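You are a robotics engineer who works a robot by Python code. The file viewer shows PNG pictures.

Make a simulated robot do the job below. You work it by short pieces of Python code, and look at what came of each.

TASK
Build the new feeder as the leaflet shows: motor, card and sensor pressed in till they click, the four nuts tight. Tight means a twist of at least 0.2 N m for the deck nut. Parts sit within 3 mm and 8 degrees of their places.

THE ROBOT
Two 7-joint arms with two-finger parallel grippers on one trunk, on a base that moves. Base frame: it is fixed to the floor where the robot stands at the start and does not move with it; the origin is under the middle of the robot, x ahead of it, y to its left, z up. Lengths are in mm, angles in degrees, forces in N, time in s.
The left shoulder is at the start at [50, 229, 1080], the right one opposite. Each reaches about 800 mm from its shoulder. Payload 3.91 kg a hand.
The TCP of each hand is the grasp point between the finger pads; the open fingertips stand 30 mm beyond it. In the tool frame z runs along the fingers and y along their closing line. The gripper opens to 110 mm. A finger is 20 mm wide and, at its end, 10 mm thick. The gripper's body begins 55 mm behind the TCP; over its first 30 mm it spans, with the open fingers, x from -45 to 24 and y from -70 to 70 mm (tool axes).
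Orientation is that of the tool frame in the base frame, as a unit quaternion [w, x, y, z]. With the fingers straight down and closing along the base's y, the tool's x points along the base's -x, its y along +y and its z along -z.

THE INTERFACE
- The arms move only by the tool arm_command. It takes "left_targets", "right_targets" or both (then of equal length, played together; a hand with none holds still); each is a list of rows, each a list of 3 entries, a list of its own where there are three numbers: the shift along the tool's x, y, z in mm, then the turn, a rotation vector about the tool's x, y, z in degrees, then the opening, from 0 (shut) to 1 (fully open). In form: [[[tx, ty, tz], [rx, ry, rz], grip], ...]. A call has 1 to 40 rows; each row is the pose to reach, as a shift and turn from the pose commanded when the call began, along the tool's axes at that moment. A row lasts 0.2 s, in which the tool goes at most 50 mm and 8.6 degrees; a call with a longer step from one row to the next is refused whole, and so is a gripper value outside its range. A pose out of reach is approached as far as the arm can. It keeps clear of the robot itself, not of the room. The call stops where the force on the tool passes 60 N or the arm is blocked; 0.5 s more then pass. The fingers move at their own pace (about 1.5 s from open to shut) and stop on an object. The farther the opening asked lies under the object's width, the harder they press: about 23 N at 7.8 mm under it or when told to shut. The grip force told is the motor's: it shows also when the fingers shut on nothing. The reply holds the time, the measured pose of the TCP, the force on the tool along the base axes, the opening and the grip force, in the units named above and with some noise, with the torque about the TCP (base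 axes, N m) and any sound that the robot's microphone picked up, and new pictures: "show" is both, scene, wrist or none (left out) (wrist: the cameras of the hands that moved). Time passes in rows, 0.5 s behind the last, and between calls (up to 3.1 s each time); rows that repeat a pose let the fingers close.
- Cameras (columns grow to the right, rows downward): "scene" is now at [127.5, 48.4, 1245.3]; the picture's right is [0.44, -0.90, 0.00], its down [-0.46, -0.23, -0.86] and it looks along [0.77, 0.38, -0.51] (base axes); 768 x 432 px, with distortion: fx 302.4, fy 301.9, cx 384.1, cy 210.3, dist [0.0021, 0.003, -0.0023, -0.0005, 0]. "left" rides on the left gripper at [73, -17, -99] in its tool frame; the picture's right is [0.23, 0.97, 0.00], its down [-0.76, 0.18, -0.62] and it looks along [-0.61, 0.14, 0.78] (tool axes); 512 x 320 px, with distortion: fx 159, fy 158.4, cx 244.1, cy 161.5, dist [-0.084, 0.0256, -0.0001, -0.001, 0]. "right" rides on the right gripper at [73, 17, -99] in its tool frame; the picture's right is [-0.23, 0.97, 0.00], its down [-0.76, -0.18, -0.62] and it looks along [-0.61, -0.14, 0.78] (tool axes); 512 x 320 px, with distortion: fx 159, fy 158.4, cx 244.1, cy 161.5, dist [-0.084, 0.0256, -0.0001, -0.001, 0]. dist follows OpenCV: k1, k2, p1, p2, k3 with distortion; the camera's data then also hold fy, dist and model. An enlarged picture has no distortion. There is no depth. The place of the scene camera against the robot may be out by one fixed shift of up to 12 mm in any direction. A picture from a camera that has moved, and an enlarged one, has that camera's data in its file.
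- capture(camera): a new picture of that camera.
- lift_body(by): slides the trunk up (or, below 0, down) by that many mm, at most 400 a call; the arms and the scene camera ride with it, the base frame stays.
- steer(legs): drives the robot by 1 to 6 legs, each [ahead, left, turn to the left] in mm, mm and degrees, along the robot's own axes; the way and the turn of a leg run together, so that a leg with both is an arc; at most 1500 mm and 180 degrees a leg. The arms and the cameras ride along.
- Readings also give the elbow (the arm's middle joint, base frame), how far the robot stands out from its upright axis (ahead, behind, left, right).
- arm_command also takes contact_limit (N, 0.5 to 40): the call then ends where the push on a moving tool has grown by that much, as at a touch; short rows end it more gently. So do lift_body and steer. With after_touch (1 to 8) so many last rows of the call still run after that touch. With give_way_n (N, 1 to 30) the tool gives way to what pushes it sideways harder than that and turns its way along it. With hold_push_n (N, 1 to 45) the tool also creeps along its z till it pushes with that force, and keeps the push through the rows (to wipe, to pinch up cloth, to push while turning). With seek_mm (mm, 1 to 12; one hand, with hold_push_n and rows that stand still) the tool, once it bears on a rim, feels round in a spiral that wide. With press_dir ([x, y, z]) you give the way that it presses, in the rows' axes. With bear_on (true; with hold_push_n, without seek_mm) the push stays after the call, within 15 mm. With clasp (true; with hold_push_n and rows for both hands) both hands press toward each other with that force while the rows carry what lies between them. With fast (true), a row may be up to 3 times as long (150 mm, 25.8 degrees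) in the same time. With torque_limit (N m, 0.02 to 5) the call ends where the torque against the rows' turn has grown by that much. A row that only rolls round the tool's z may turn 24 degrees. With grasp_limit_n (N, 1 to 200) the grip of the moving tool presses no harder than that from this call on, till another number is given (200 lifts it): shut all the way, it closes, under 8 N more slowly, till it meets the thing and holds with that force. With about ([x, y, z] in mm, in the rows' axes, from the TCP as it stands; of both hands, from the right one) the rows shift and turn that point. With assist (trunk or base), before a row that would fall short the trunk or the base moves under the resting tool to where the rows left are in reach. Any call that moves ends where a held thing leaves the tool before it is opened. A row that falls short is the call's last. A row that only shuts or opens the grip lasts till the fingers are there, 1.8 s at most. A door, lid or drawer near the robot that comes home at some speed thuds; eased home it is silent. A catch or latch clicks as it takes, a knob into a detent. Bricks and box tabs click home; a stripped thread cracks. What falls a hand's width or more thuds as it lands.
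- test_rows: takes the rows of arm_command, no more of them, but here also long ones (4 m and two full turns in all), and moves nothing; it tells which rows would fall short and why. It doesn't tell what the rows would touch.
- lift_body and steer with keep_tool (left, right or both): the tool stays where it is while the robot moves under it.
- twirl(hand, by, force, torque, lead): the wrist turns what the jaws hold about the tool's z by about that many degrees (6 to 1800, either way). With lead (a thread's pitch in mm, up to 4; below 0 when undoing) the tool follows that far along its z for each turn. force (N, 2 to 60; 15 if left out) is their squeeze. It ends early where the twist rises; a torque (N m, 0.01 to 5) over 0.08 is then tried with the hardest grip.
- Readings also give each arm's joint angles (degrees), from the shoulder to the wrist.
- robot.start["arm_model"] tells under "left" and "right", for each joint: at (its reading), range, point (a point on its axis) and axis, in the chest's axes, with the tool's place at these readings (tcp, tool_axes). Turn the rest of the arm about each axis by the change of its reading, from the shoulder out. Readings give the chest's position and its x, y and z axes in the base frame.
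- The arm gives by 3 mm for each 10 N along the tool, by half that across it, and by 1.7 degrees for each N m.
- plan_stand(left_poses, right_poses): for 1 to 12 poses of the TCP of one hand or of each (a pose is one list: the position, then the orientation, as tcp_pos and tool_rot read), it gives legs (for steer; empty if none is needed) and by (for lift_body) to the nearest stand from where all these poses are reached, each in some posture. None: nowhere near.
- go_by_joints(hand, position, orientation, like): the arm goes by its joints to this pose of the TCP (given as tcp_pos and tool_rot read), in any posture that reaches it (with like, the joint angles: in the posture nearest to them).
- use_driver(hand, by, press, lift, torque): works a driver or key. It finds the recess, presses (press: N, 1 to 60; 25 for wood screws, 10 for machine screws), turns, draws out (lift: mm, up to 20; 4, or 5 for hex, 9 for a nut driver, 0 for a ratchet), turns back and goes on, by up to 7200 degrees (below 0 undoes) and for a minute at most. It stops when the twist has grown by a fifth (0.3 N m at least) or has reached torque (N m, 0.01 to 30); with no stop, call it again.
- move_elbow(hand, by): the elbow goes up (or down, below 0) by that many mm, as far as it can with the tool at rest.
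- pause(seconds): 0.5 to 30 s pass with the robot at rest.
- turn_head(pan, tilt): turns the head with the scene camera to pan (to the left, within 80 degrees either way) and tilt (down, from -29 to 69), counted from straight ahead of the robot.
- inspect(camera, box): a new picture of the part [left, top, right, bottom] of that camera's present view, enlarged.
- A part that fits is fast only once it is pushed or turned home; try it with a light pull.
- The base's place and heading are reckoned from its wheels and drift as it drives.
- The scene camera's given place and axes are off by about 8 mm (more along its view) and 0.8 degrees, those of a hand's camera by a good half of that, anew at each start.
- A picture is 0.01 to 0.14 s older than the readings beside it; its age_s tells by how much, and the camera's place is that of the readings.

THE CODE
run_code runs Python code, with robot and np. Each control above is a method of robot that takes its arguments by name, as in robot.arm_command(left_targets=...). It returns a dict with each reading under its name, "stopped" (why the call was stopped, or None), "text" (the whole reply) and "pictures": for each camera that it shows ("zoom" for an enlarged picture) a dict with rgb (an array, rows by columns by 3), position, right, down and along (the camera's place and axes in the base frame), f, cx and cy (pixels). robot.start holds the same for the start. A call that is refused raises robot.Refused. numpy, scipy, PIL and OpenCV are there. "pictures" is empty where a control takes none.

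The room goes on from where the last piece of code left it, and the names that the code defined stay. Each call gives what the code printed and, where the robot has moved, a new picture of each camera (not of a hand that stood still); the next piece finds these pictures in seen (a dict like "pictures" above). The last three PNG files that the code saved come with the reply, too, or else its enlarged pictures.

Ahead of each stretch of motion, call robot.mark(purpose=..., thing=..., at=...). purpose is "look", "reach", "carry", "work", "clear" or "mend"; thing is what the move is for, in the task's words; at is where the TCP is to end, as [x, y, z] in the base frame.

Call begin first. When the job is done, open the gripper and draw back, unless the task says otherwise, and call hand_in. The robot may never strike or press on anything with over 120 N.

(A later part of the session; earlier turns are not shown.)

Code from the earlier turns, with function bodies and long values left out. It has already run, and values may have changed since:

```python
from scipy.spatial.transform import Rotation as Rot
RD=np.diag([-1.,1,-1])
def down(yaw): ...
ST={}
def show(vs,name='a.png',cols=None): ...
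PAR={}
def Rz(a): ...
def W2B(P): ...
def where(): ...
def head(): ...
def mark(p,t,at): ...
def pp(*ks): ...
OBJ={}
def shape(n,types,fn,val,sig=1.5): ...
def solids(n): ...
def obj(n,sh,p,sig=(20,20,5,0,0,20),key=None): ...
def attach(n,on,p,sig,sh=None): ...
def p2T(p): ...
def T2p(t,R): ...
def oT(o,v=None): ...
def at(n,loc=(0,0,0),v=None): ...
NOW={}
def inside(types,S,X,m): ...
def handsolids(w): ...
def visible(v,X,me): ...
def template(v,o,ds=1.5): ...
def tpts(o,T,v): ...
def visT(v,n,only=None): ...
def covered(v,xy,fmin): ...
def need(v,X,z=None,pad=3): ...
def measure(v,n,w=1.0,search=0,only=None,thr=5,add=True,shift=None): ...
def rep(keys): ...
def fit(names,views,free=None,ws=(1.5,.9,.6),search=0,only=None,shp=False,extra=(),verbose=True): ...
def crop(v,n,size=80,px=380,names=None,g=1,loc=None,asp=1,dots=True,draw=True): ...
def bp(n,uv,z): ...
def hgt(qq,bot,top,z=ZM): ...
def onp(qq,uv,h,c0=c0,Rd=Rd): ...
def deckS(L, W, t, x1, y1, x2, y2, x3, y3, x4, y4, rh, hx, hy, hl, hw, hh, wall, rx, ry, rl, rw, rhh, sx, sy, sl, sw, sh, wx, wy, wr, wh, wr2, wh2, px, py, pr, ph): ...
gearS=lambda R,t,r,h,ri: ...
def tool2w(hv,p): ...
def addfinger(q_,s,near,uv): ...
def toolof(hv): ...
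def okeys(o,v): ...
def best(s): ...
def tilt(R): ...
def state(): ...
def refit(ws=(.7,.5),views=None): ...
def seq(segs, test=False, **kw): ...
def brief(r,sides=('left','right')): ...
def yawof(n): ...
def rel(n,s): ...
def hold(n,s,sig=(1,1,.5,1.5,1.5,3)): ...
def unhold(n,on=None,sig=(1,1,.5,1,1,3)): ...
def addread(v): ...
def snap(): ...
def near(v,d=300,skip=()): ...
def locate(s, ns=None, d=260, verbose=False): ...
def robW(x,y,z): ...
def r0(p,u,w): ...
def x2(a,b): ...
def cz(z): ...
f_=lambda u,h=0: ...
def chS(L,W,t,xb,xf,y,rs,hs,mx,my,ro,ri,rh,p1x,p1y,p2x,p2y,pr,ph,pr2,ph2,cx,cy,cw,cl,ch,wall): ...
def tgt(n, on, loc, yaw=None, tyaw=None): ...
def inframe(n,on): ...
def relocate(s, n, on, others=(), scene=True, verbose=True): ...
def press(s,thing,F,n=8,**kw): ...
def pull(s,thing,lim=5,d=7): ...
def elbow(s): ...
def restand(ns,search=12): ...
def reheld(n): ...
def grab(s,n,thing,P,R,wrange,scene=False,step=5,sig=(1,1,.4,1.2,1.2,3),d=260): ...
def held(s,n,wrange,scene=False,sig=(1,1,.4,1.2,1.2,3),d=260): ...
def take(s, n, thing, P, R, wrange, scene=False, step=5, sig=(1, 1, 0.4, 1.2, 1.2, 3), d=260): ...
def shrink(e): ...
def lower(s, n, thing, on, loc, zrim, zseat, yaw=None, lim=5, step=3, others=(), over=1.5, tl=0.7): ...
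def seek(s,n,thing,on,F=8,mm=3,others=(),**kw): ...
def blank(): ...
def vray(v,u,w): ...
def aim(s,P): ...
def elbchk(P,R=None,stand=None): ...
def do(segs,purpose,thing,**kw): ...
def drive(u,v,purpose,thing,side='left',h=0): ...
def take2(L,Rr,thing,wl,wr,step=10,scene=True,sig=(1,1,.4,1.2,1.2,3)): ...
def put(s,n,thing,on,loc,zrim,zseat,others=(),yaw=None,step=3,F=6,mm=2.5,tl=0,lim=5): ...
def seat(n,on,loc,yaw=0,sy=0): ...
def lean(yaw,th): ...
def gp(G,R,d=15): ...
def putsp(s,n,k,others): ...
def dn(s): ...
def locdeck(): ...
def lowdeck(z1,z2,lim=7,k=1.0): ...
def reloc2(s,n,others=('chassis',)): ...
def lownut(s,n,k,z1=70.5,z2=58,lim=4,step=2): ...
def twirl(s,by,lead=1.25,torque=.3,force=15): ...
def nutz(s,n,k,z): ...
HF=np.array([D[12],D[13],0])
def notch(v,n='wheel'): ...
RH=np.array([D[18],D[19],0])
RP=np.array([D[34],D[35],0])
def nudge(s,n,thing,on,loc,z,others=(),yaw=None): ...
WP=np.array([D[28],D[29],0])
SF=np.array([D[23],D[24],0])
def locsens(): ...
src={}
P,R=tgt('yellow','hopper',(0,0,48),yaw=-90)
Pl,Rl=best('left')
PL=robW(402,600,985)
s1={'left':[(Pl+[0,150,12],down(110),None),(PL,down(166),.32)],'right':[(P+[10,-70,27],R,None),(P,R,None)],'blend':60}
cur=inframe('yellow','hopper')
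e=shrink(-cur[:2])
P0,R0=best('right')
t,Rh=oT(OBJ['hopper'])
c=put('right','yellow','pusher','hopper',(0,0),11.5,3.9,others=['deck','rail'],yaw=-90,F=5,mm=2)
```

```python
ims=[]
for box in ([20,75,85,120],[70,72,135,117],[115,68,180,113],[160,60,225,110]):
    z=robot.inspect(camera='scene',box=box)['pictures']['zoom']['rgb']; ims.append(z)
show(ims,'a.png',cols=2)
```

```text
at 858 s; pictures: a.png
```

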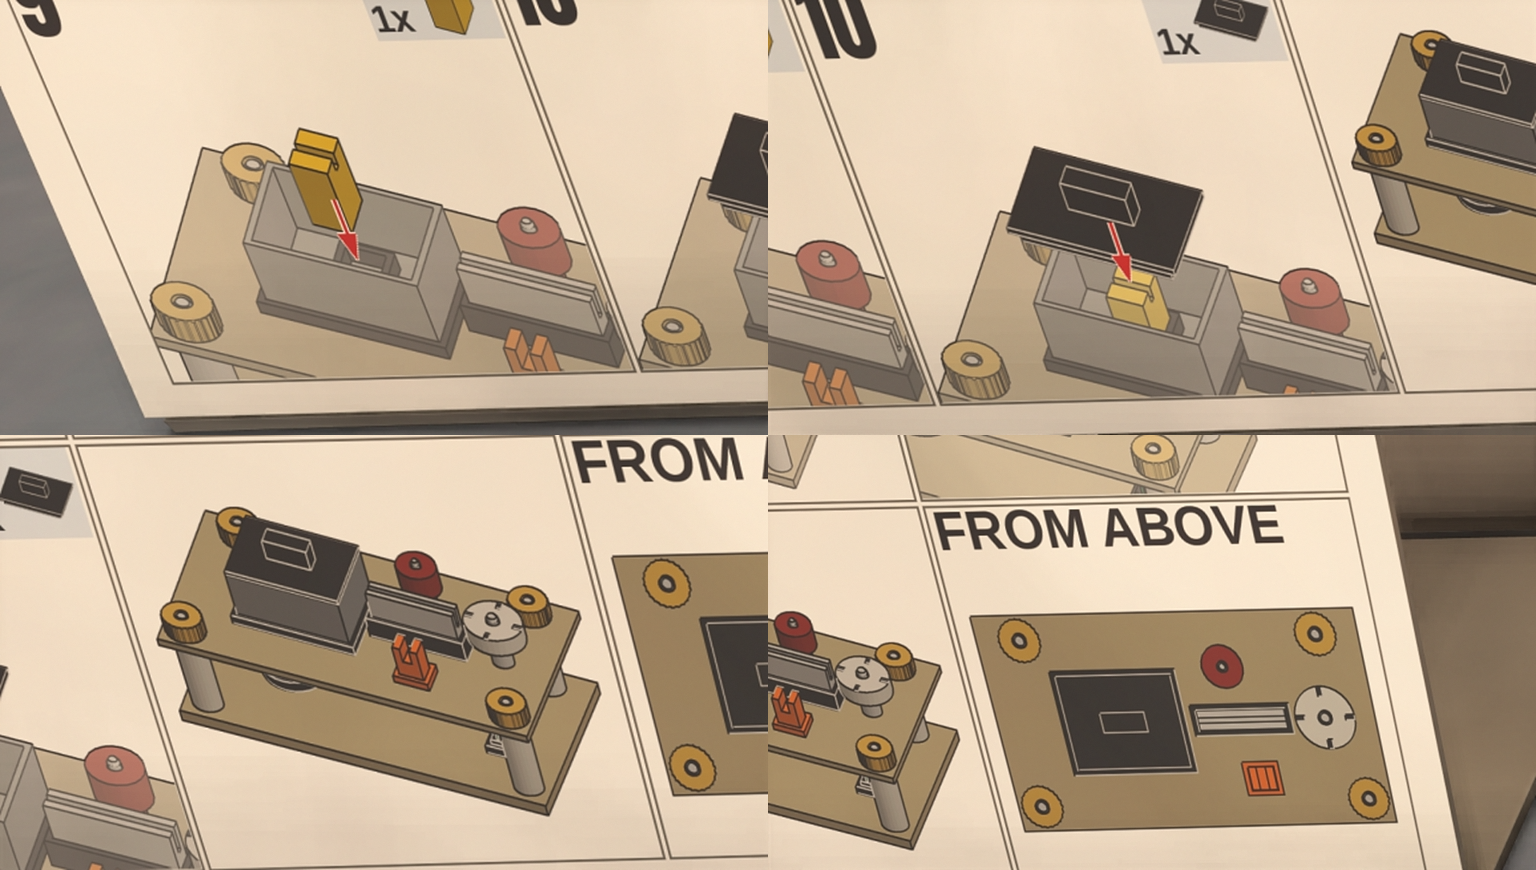

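```python
seat('yellow','hopper',(0,0,3.9),-90,1)
P,R=best('right')
r=do([{'right':.22,'n':2},{'right':[(P+[0,0,30],R,None)],'step':12},{'right':[(P+[0,0,68],R,None),(robW(565,-365,1005),down(1),None)],'blend':25}],'clear','pusher')
fit(['yellow'],[NOW['scene']],search=2,ws=(1,.6)); print(inframe('yellow','hopper'))
show([crop(NOW['scene'],'hopper',110,600,names=['hopper','yellow'],loc=(0,0,25))],'a.png')
```

```text
t 862.4 stopped: None ['stops so far: 3']
  right P [ 759.97 -637.29 1005.8 ] F [-0.71  0.16 -0.3 ] T [ 0.   -0.04 -0.05] w 24.5 g 0.0 elbow z 1123.9
  v478 scene Oyellow_634 n76 found1.00 med0.08 in0.96
[ -0.6    0.06   4.55  -0.33  -0.06 -89.93]
at 862 s; pictures: scene, right, a.png
```

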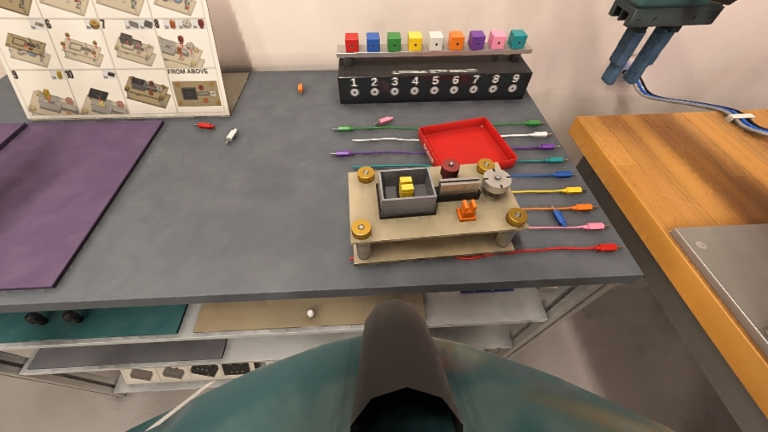

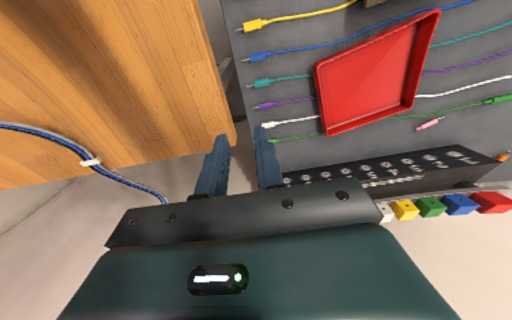

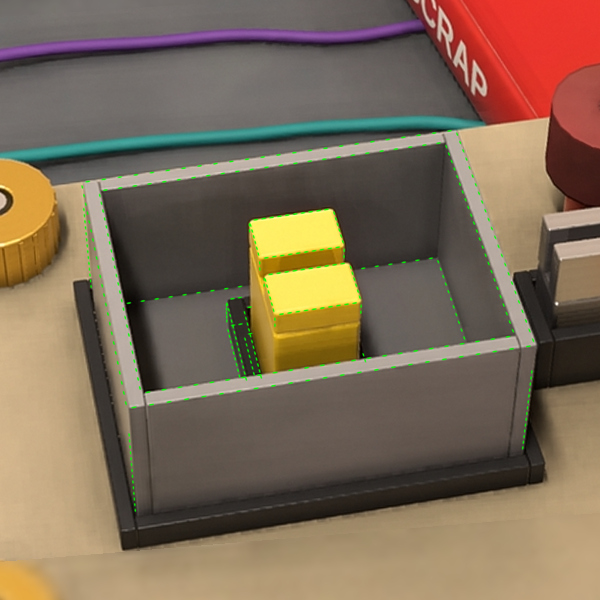

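```python
r=drive(203,-8,'reach','lid')
restand(['deck','hopper','sB','sR'])
print(best('left')[0], at('lid'))
show([crop(NOW['left'],'lid',160,600),crop(NOW['scene'],'deck',260,600,names=['deck','hopper'])],'a.png')
```

```text
t 865.2 stopped: None ['stops so far: 3']
stand [203.23 -13.27   0.21] deck 0.16/1.00; hopper 0.06/1.00; sB 0.06/1.00; sR 0.09/1.00
[603.5  591.71 985.37] [604.85 595.72 827.33]
at 865 s; pictures: scene, right, left, a.png
```

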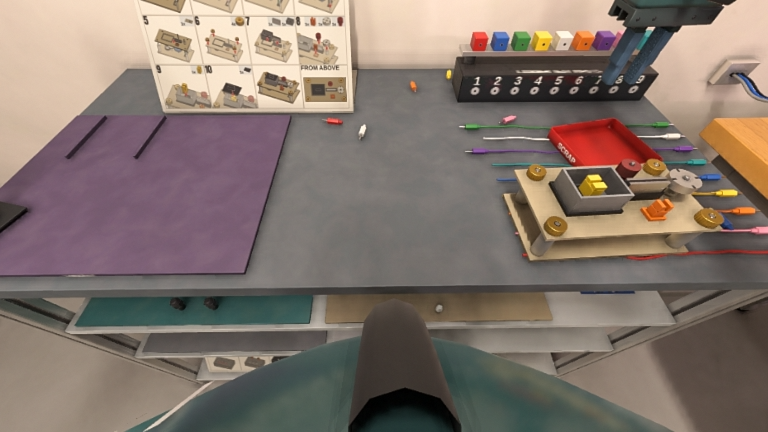

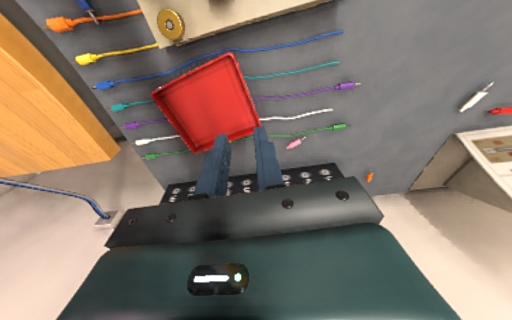

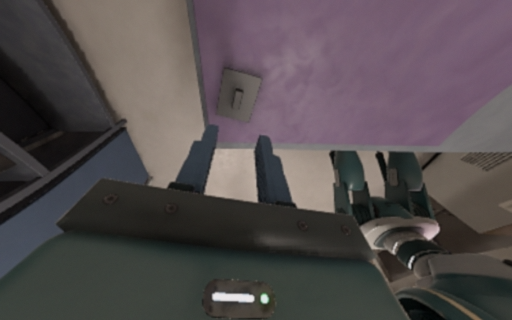

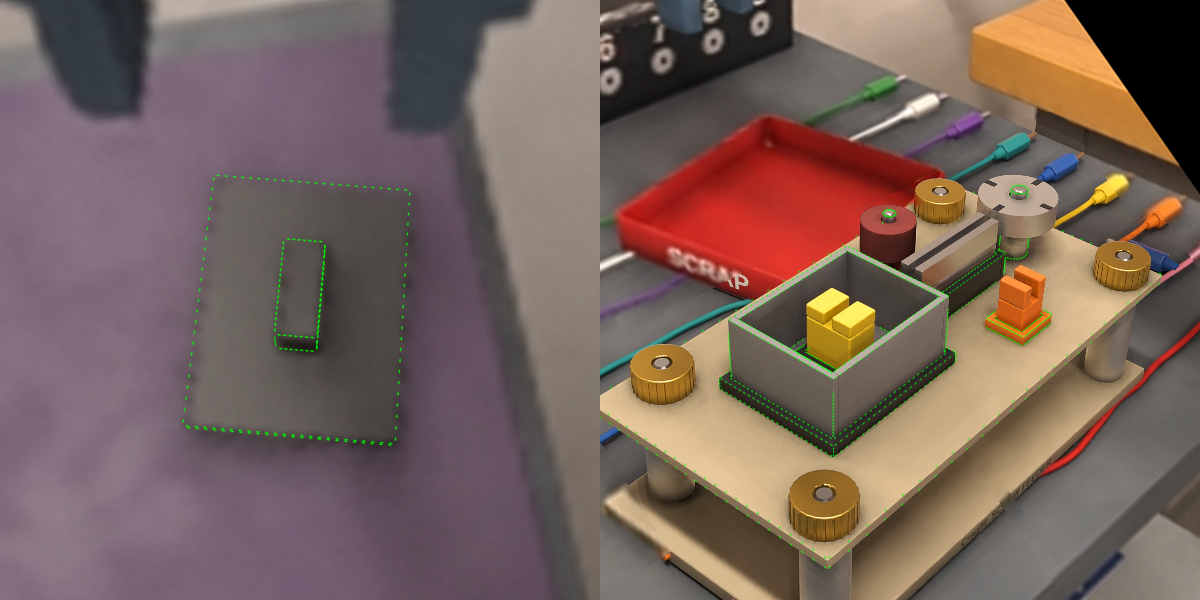

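```python
locate('left',['lid'],verbose=True)
print(best('left')[0], at('lid'), yawof('lid'))
Pg=at('lid',(0,0,42)); Rg=down(yawof('lid')+180)
P0,R0=best('left')
r=do([{'left':[(Pg+[0,0,22],Rg,.27)],'step':30}],'reach','lid')
locate('left',['lid'],verbose=True)
print(best('left')[0], at('lid'), rel('lid','left'))
show([crop(NOW['left'],'lid',130,600)],'a.png')
```

```text
v482 left Olid_63 n206 found0.94 med0.14 in0.86
located left 206 med 0.14 [ 0.17 -0.29 -1.24 -0.04  0.02 -0.05]
[604.03 592.09 985.69] [604.85 595.72 827.33] -13.754651146950108
t 866.9 stopped: None ['stops so far: 3']
  left P [604.87 593.84 891.2 ] F [ 0.53 -0.07  0.7 ] T [ 0.04 -0.02 -0.02] w 29.5 g 0.0 elbow z 1106.2
  v485 left Olid_63 n186 found0.98 med0.10 in0.81
located left 186 med 0.10 [ 0.37 -0.1  -0.74 -0.04 -0.03  0.01]
[602.43 594.33 890.93] [604.85 595.72 827.33] [  -1.86   -1.88  -63.61    0.05   -0.14 -179.83]
at 867 s; pictures: scene, left, a.png
```

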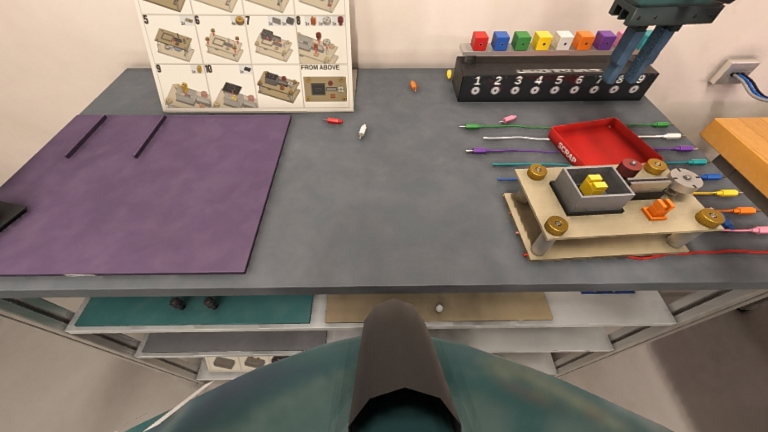

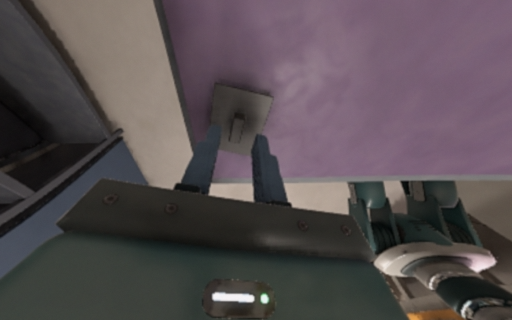

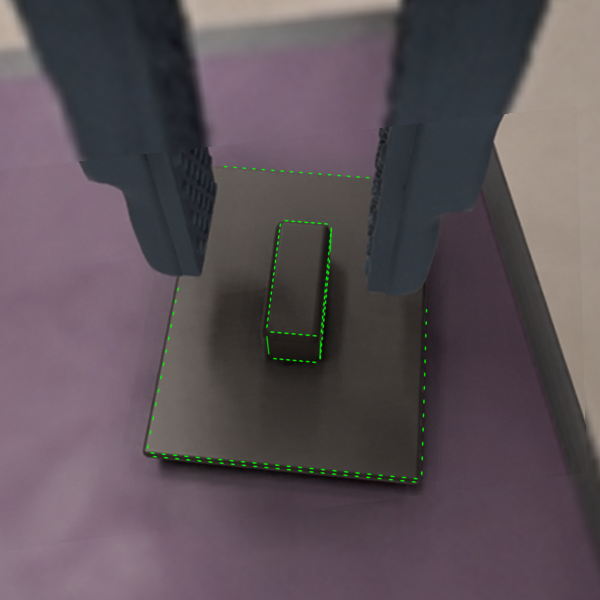

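```python
vlid=[NOW['left']]
Pg=at('lid',(0,0,42))
take('left','lid','lid',aim('left',Pg),down(yawof('lid')+180),(8,13.5),step=8)
show([crop(NOW['left'],'lid',110,700)],'a.png')
print(OBJ['lid'], src['solids'][1], src['fit'][1])
```

```text
t 868.9 stopped: None ['stops so far: 3']
  left P [606.4  596.54 869.4 ] F [1.39 0.03 0.  ] T [-0.03  0.04 -0.01] w 11.0 g 23.3 elbow z 1104.0
located left 122 med 0.16 [ 0.95  0.03 -1.49  0.03 -0.05  0.06]
  v488 left Olid_648 n121 found0.99 med0.09 in0.78
lid in hand [ -0.12   0.71 -41.64   0.08  -0.15 180.09]
{'sh': 'lid', 'key': 'Olid_648', 'on': 'left'} def solids(n): return np.array(SHP[n][1](*PAR['D'+n]),float) def fit(names,views,free=None,ws=(1.5,.9,.6),search=0,only=None,shp=False,extra=(),verbose=True):
    if isinstance(names,str): names=[names]
    fr=list(free) if free is not None else [OBJ[n]['key'] for n in names]+(['D'+OBJ[n]['sh'] for n in names] if shp else [])
    fr=list(dict.fromkeys(fr+list(extra)))
    for i,w in enumerate(ws):
        ks=[measure(v,n,w,search if i==0 else 0,only) for n in names for v in views]
        if i==0: solve(fr,c=25,it=3,verbose=False)
        solve(fr,c=max(2,w*4) if i<len(ws)-1 else 2,it=6,verbose=False)
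    if verbose: rep(ks)
at 869 s; pictures: scene, left, a.png
```

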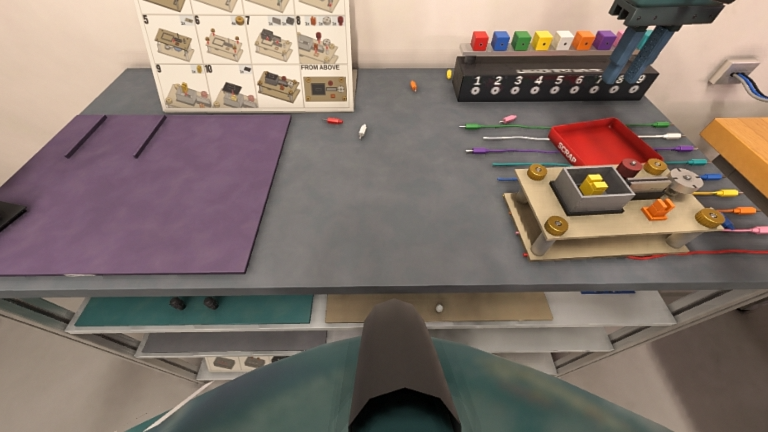

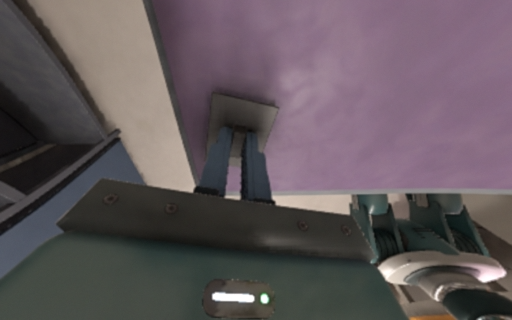

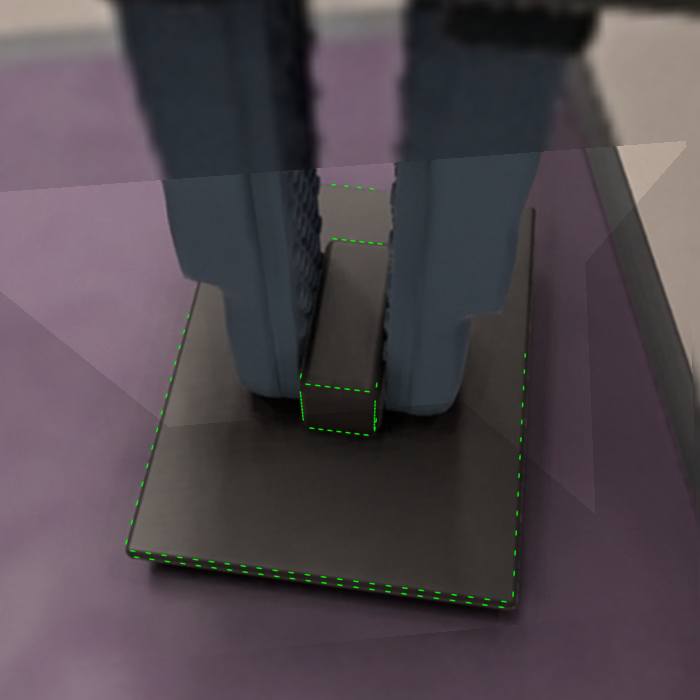

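```python
P0,R0=best('left')
Pt,Rt=tgt('lid','hopper',(0,0,56),yaw=180); 
if abs(np.degrees(Rot.from_matrix(Rt@RD.T).as_rotvec())[2]-93)>20: Pt,Rt=tgt('lid','hopper',(0,0,56),yaw=0); YL=0
else: YL=180
print(YL,Pt,np.degrees(Rot.from_matrix(Rt@RD.T).as_rotvec()))
u,v,h=where()
Pc=Pt+[0,v+160,0]
r=do([{'left':[(P0+[0,-5,70],R0,None),(np.array([606,380,985.]),down(145),None),(Pc,Rt,None)],'blend':50}],'carry','lid')
assert r['stopped'] is None and ST['left_grip_width']>9
fit('lid',[NOW['left'],NOW['scene']],search=3,ws=(1,.6),extra=['V%d'%NOW['left']['id']]); print(PAR[OBJ['lid']['key']])
show([crop(NOW['left'],'lid',110,600),crop(NOW['scene'],'lid',130,600)],'a.png')
```

```text
180 [ 609.13 -299.09  984.04] [-0.3   0.11 93.31]
t 873.5 stopped: None ['stops so far: 3']
  left P [ 612.01 -153.42  986.8 ] F [0.15 0.49 0.2 ] T [ 0.03 -0.01 -0.01] w 11.0 g 23.6 elbow z 1191.6
  v491 left Olid_648 n122 found1.00 med0.11 in0.70
  v490 scene Olid_648 n156 found0.97 med0.06 in0.74
[ -0.31   0.62 -41.48  -0.02   0.06 180.13]
at 874 s; pictures: scene, left, a.png
```

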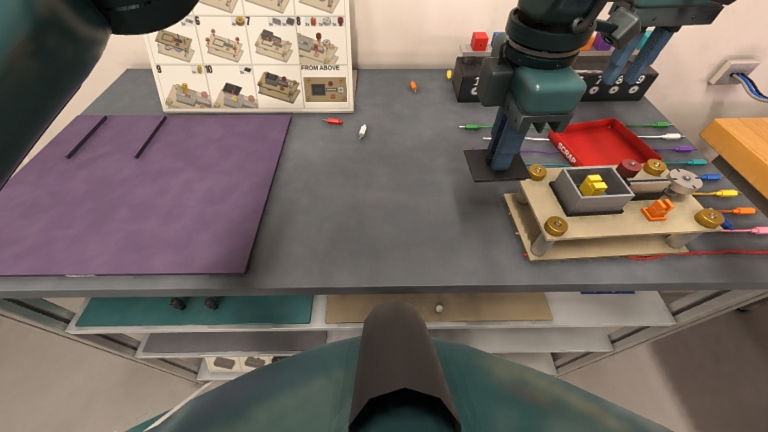

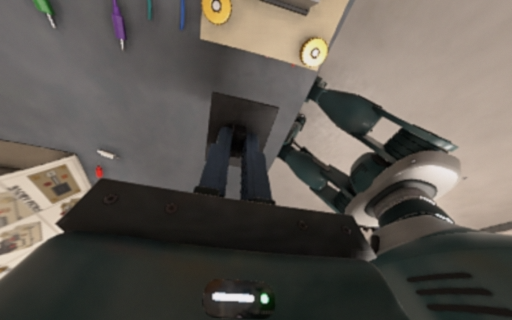

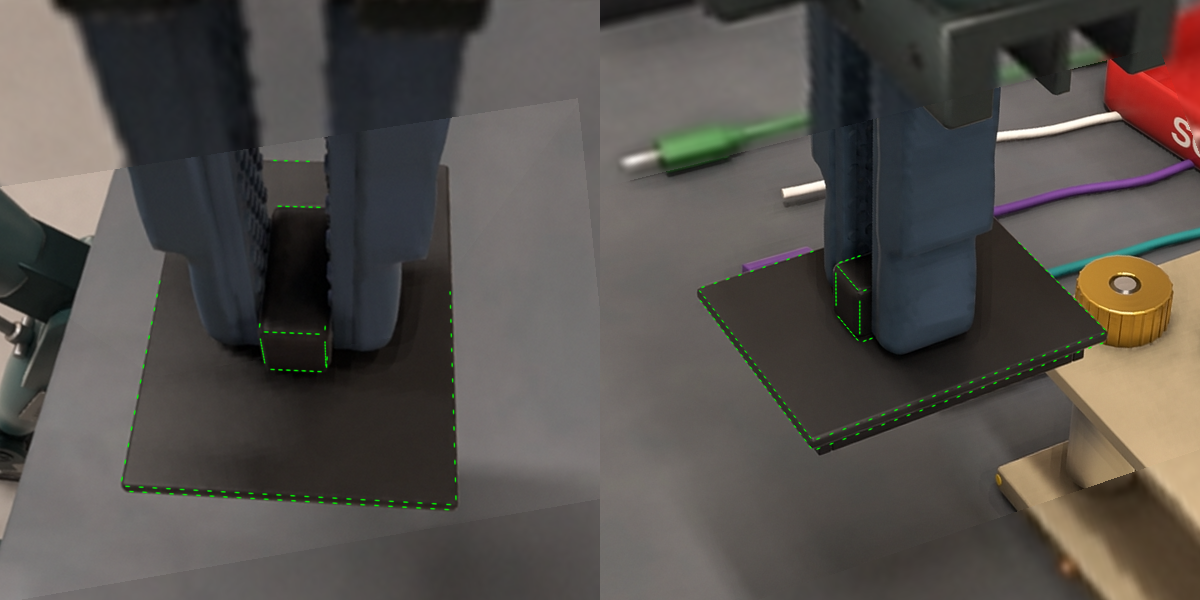

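```python
r=drive(202,-159,'carry','lid')
restand(['deck','sB','sR','hopper'])
relocate('left','lid','hopper',['deck','rail','wheel'])
show([crop(NOW['left'],'hopper',130,600,names=['hopper','lid'],loc=(0,0,45)),crop(NOW['scene'],'hopper',150,600,names=['hopper','lid'],loc=(0,0,45))],'a.png')
```

```text
t 875.5 stopped: None ['stops so far: 3']
stand [ 204.16 -156.15    0.25] deck 0.11/0.99; sB 0.07/1.00; sR 0.08/1.00; hopper 0.10/0.98
  v494 left Ohopper_505 n90 found1.00 med0.11 in0.96
  v494 left Odeck_357 n299 found0.98 med0.10 in0.94
  v494 left Orail_539 n179 found0.94 med0.17 in0.60
  v493 scene Ohopper_505 n235 found0.97 med0.10 in0.94
  v494 left Olid_648 n120 found0.98 med0.19 in0.60
  v493 scene Olid_648 n159 found0.99 med0.08 in0.80
lid in hand [ -0.31   0.6  -41.49   0.01   0.04 180.11] on hopper [  0.35  -0.33  59.44   0.27   0.4  179.86]
at 876 s; pictures: scene, right, left, a.png
```

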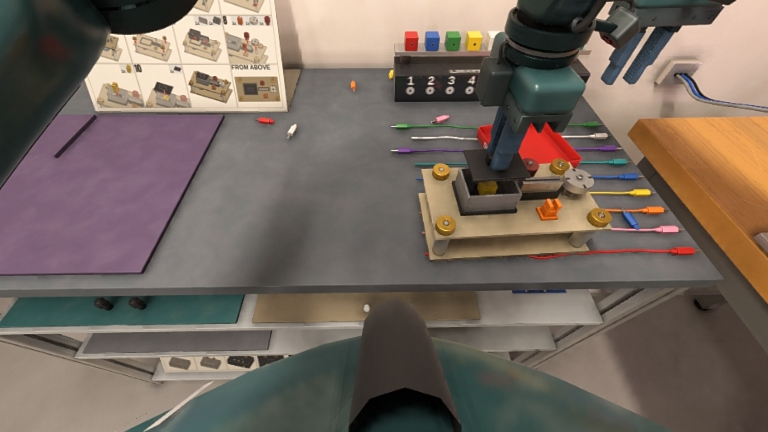

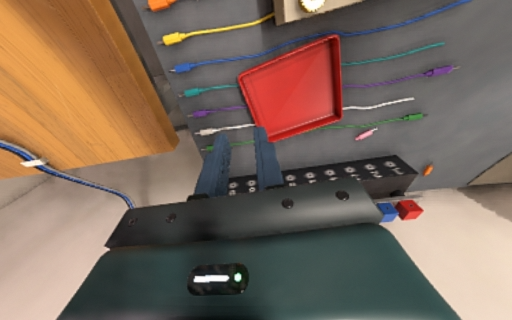

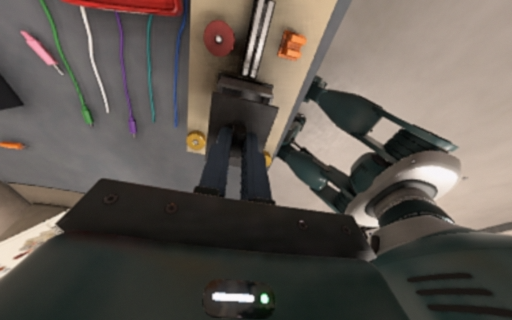

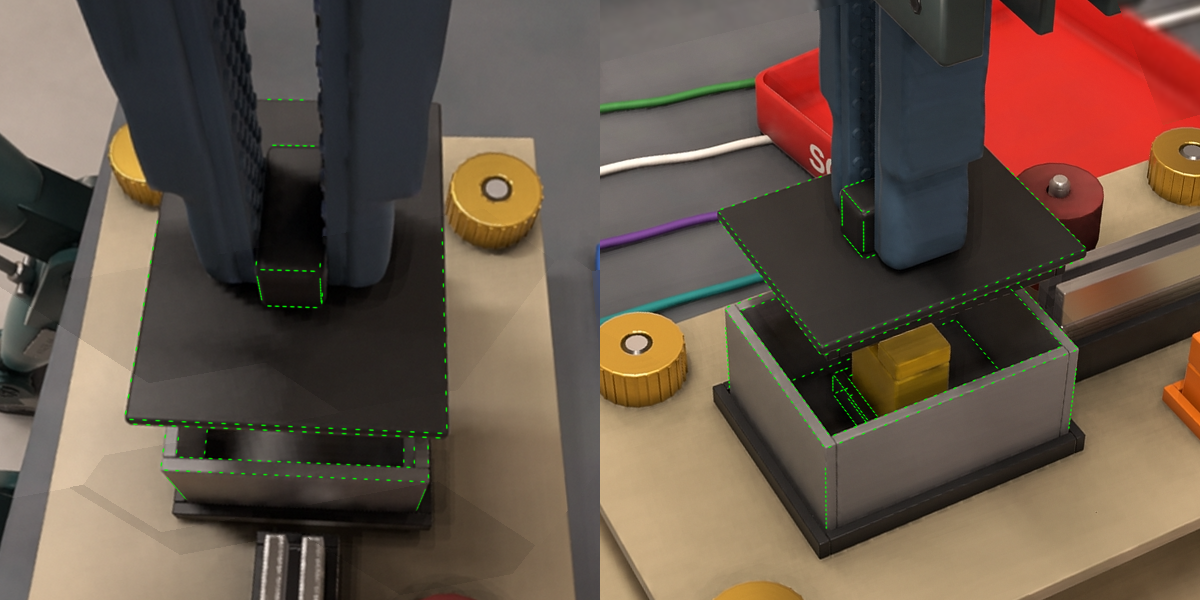

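```python
cur=inframe('lid','hopper'); e=shrink(-cur[:2]); P0,R0=best('left'); t,Rh=oT(OBJ['hopper'])
r=do([{'left':[(P0+Rh@np.r_[e,40-cur[2]],R0,None)],'step':8}],'carry','lid')
relocate('left','lid','hopper',['deck','rail','wheel'],verbose=False)
c=inframe('lid','hopper')
if np.abs(c[:2]).max()<2 and c[2]>37:
    c=put('left','lid','lid','hopper',(0,0),35.5,29.8,others=['deck','rail','wheel'],yaw=180,F=5,mm=2)
print(c)
show([crop(NOW['left'],'hopper',120,600,names=['hopper','lid'],loc=(0,0,35)),crop(NOW['scene'],'hopper',120,600,names=['hopper','lid'],loc=(0,0,35),draw=False)],'a.png')
```

```text
t 876.6 stopped: None ['stops so far: 3']
  left P [ 609.43 -300.32  969.1 ] F [-0.19 -0.35  1.3 ] T [ 0.04 -0.01  0.  ] w 11.0 g 22.6 elbow z 1181.5
lid in hand [ -0.32   0.58 -41.5    0.02   0.06 180.08] on hopper [ -1.01   0.56  39.77   0.35   0.37 179.79]
t 878.0 stopped: stopped in row 5 (left hand): the force on the tool changed by as much as was asked; the commanded pose now lies on the row's line, as far along as the tool got ['stops so far: 3', "stopped in row 5 (left hand): the force on the tool changed by as much as was asked; the commanded pose now lies on the row's line, as far along as the tool got"]
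  left P [ 610.53 -298.53  963.4 ] F [0.11 0.62 0.8 ] T [0.05 0.01 0.01] w 11.0 g 22.7 elbow z 1181.1
lid in hand [ -0.31   0.54 -41.52  -0.     0.06 180.04] on hopper [  0.22  -0.46  35.57   0.36   0.4  179.74]
t 882.7 stopped: stopped in row 3 (left hand): it sank and bears again, or is held from two sides; the commanded pose is now the measured one ['the left tool went since the first touch: [-0.3, -1.6, -5.7]', 'stops so far: 3', 'stopped in row 3 (left hand): it sank and bears again, or is held from two sides; the commanded pose is now the measured one']
  left P [ 609.06 -299.39  957.3 ] F [ 0.48 -0.38  0.2 ] T [ 0.04  0.01 -0.05] w 11.0 g 23.0 elbow z 1175.8
lid in hand [ -0.29   0.5  -41.54  -0.01   0.05 180.02] on hopper [  -0.09    0.57   29.7     0.37    0.44 -179.85]
[  -0.09    0.57   29.7     0.37    0.44 -179.85]
at 883 s; pictures: scene, left, a.png
```

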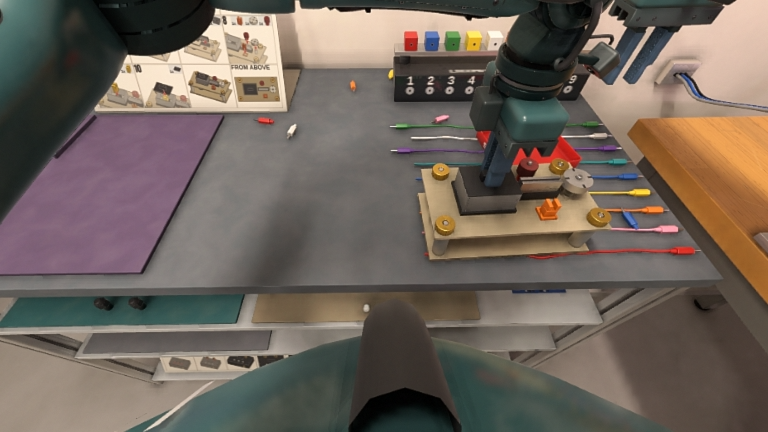

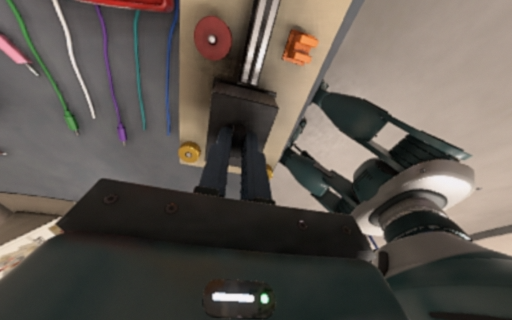

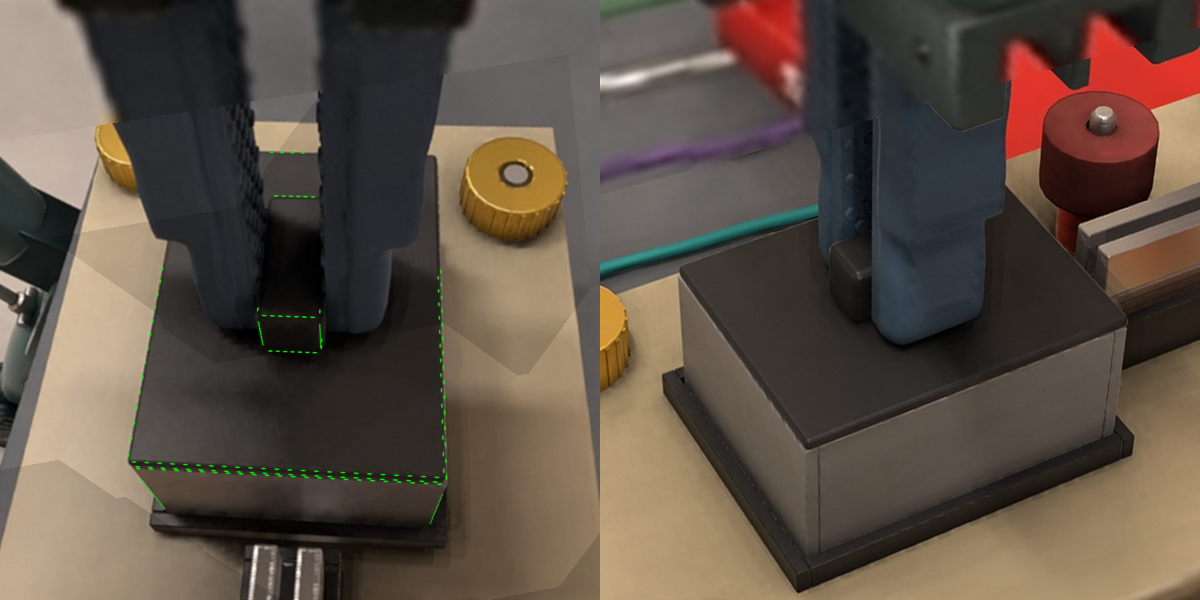

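```python
seat('lid','hopper',(0,0,29.7),180,1)
P,R=best('left')
r=do([{'left':.3,'n':2},{'left':[(P+[0,0,20],R,None),(P+[0,10,75],R,.4)],'step':22}],'clear','lid')
locate('left',['deck','rail','hopper','sensor'])
for n in ['lid','sensor','rail','red','wheel','hopper']:
    fit(n,[NOW['left'],NOW['scene']],search=2,ws=(1,.6),verbose=False); print(n,inframe(n,'deck'))
print('RH',RH,'RP',RP,'WP',WP,'HF',HF,'SF',SF)
show([crop(NOW['left'],'deck',250,760,draw=False,loc=(0,0,10)),crop(NOW['scene'],'deck',250,760,draw=False,loc=(0,0,-10))],'a.png')
```

```text
t 885.0 stopped: None ['stops so far: 3']
  left P [ 609.2  -288.09 1031.6 ] F [-0.85 -0.1   0.2 ] T [0.04 0.   0.03] w 43.4 g 0.1 elbow z 1212.6
located left 785 med 0.15 [ 0.71  0.03 -0.82  0.03  0.09 -0.01]
lid [-40.13  -1.09  30.1   -0.52  -0.07   0.13]
sensor [ 39.64 -35.87  -0.35   0.52  -0.13 179.41]
rail [ 35.15   0.11  -0.35   0.07  -0.13 179.42]
red [29.92 31.96  0.01 -0.14  0.09 -0.  ]
wheel [87.87  0.1  19.75  0.01 -0.04 82.5 ]
hopper [ -39.95   -0.4    -0.07   -0.03   -0.08 -179.96]
RH [35.14 -0.28  0.  ] RP [30.1  31.73  0.  ] WP [87.98 -0.15  0.  ] HF [-39.82  -0.28   0.  ] SF [ 40.11 -36.19   0.  ]
at 885 s; pictures: scene, left, a.png
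```

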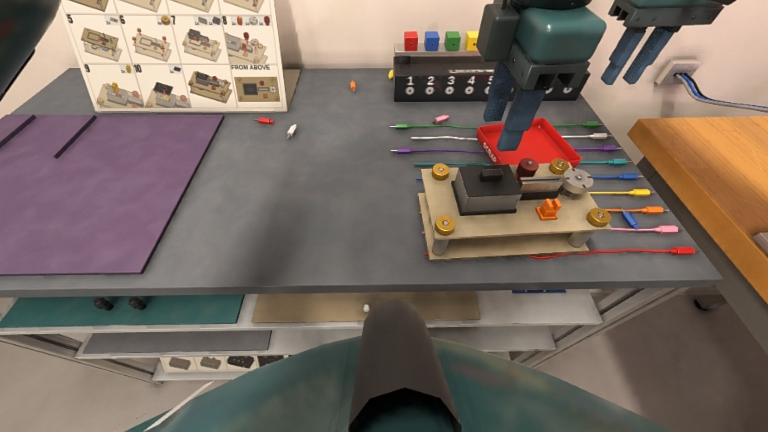

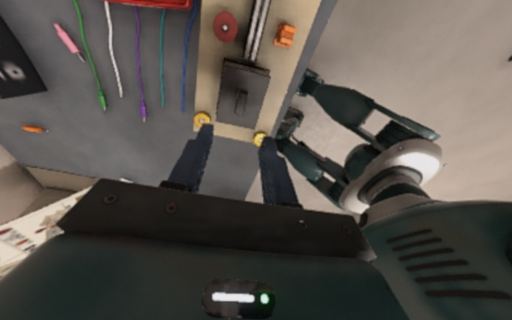

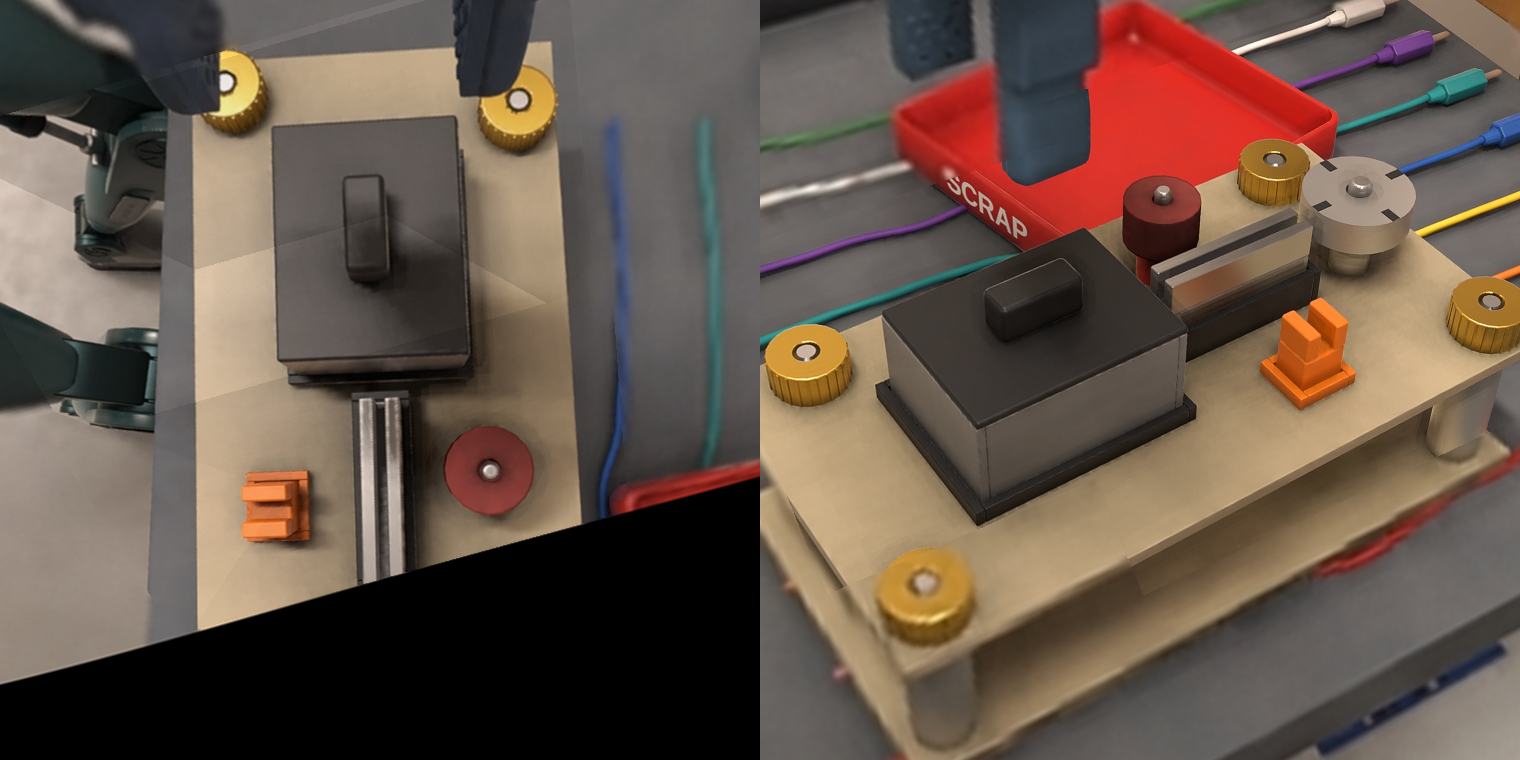

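```python
sv=NOW['scene']
for n in ['n1','n2','n3','n4']:
    fit(n,[sv],search=2,ws=(1,.6),verbose=False); print(n,inframe(n,'deck'))
print('deck on chassis',inframe('deck','chassis'))
print(solids(OBJ['wheel']['sh']))
ims=[robot.inspect(camera='scene',box=b)['pictures']['zoom']['rgb'] for b in ([410,150,620,268],[545,155,625,200],[410,205,520,267],[520,205,630,267])]
show(ims,'a.png',cols=2)
print([k for k in src if 'orth' in k or 'top' in k or 'proj' in k])
```

```text
n1 [-104.76  -49.97    0.11   -0.33   -0.26   -0.18]
n2 [-92.56  50.23  -0.41  -0.2   -0.51  -0.18]
n3 [105.32 -50.65  -0.02  -0.03  -0.27  -0.18]
n4 [93.45 49.42 -0.08 -0.08 -0.27 -0.18]
deck on chassis [-0.53  0.16 57.63  0.07  0.1   0.18]
[[ 0.    0.    0.   11.89 18.94 18.94]
 [ 0.    0.    0.   11.89  4.31  4.31]]
[]
at 885 s; pictures: a.png
```

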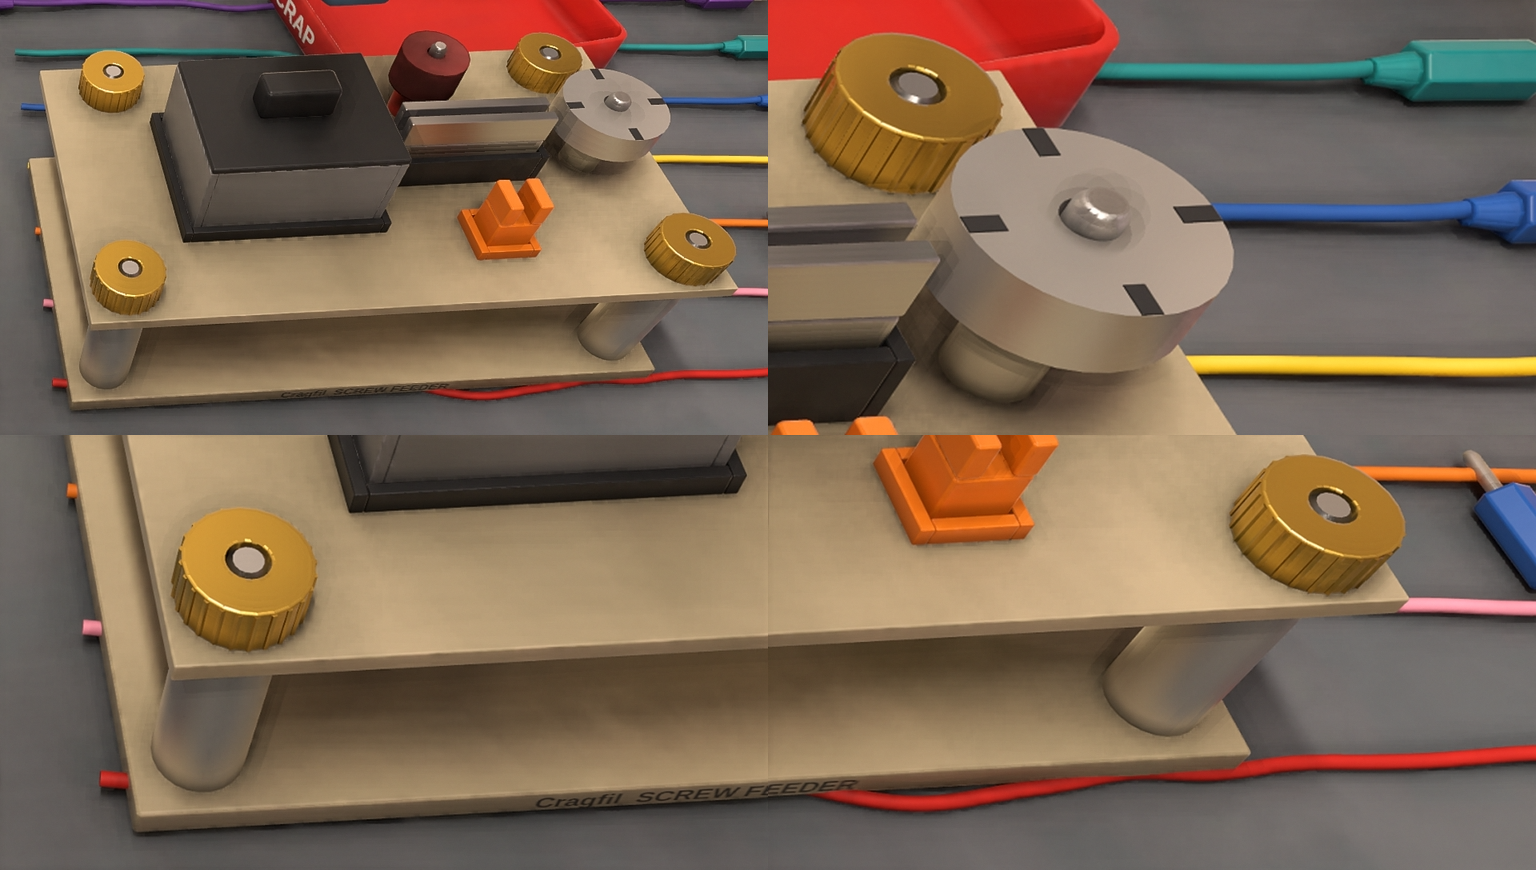

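```python
r=do([{'left':[(robW(370,130,1040),down(93),.7)]}],'clear','feeder')
sv=NOW['scene']
for n in ['lid','sensor','rail','hopper']:
    fit(n,[sv],search=2,ws=(1,.6),verbose=False); print(n,inframe(n,'deck'))
print(ST['left_grip_width'],ST['right_grip_width'],ST['left_contact_force'],ST['right_contact_force'])
show([robot.inspect(camera='scene',box=[410,145,620,268])['pictures']['zoom']['rgb']],'a.png')
```

```text
t 887.5 stopped: None ['stops so far: 3']
  left P [ 576.75  -26.55 1039.3 ] F [-0.21  0.46  0.6 ] T [-0.01  0.02  0.  ] w 77.2 g 0.1 elbow z 1202.9
lid [-40.12  -1.08  30.13  -0.47  -0.02   0.11]
sensor [ 39.59 -35.75  -0.31   0.75  -0.05 179.56]
rail [ 35.1    0.11  -0.33   0.07  -0.1  179.42]
hopper [ -39.95   -0.41   -0.06   -0.04   -0.07 -179.96]
77.2 24.5 [-0.4, 0.3, 0.6] [0.7, -0.2, 1.0]
at 888 s; pictures: scene, left, a.png
```

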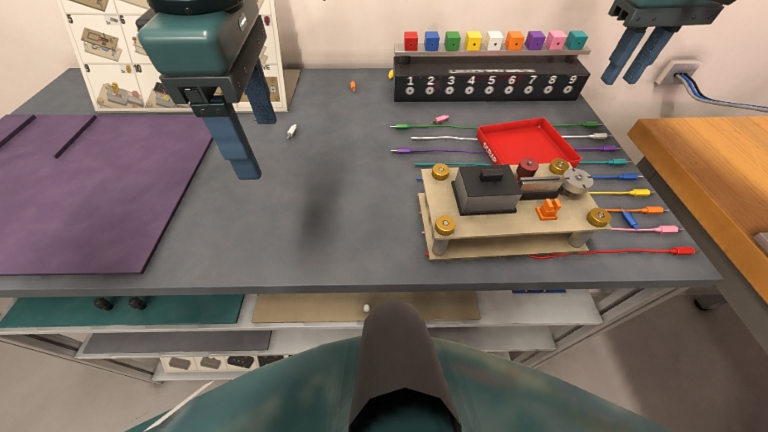

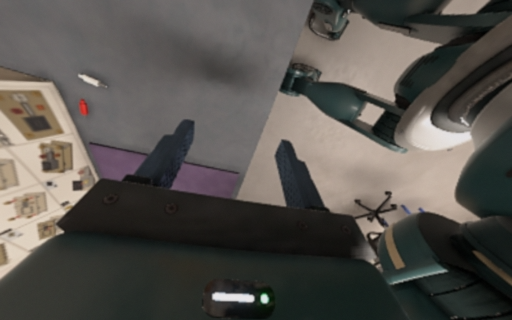

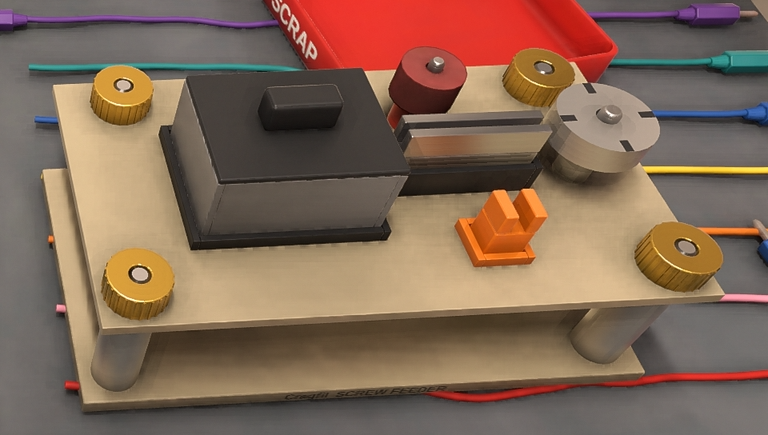

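Request:
hand_in()

```text
Handed in.
```

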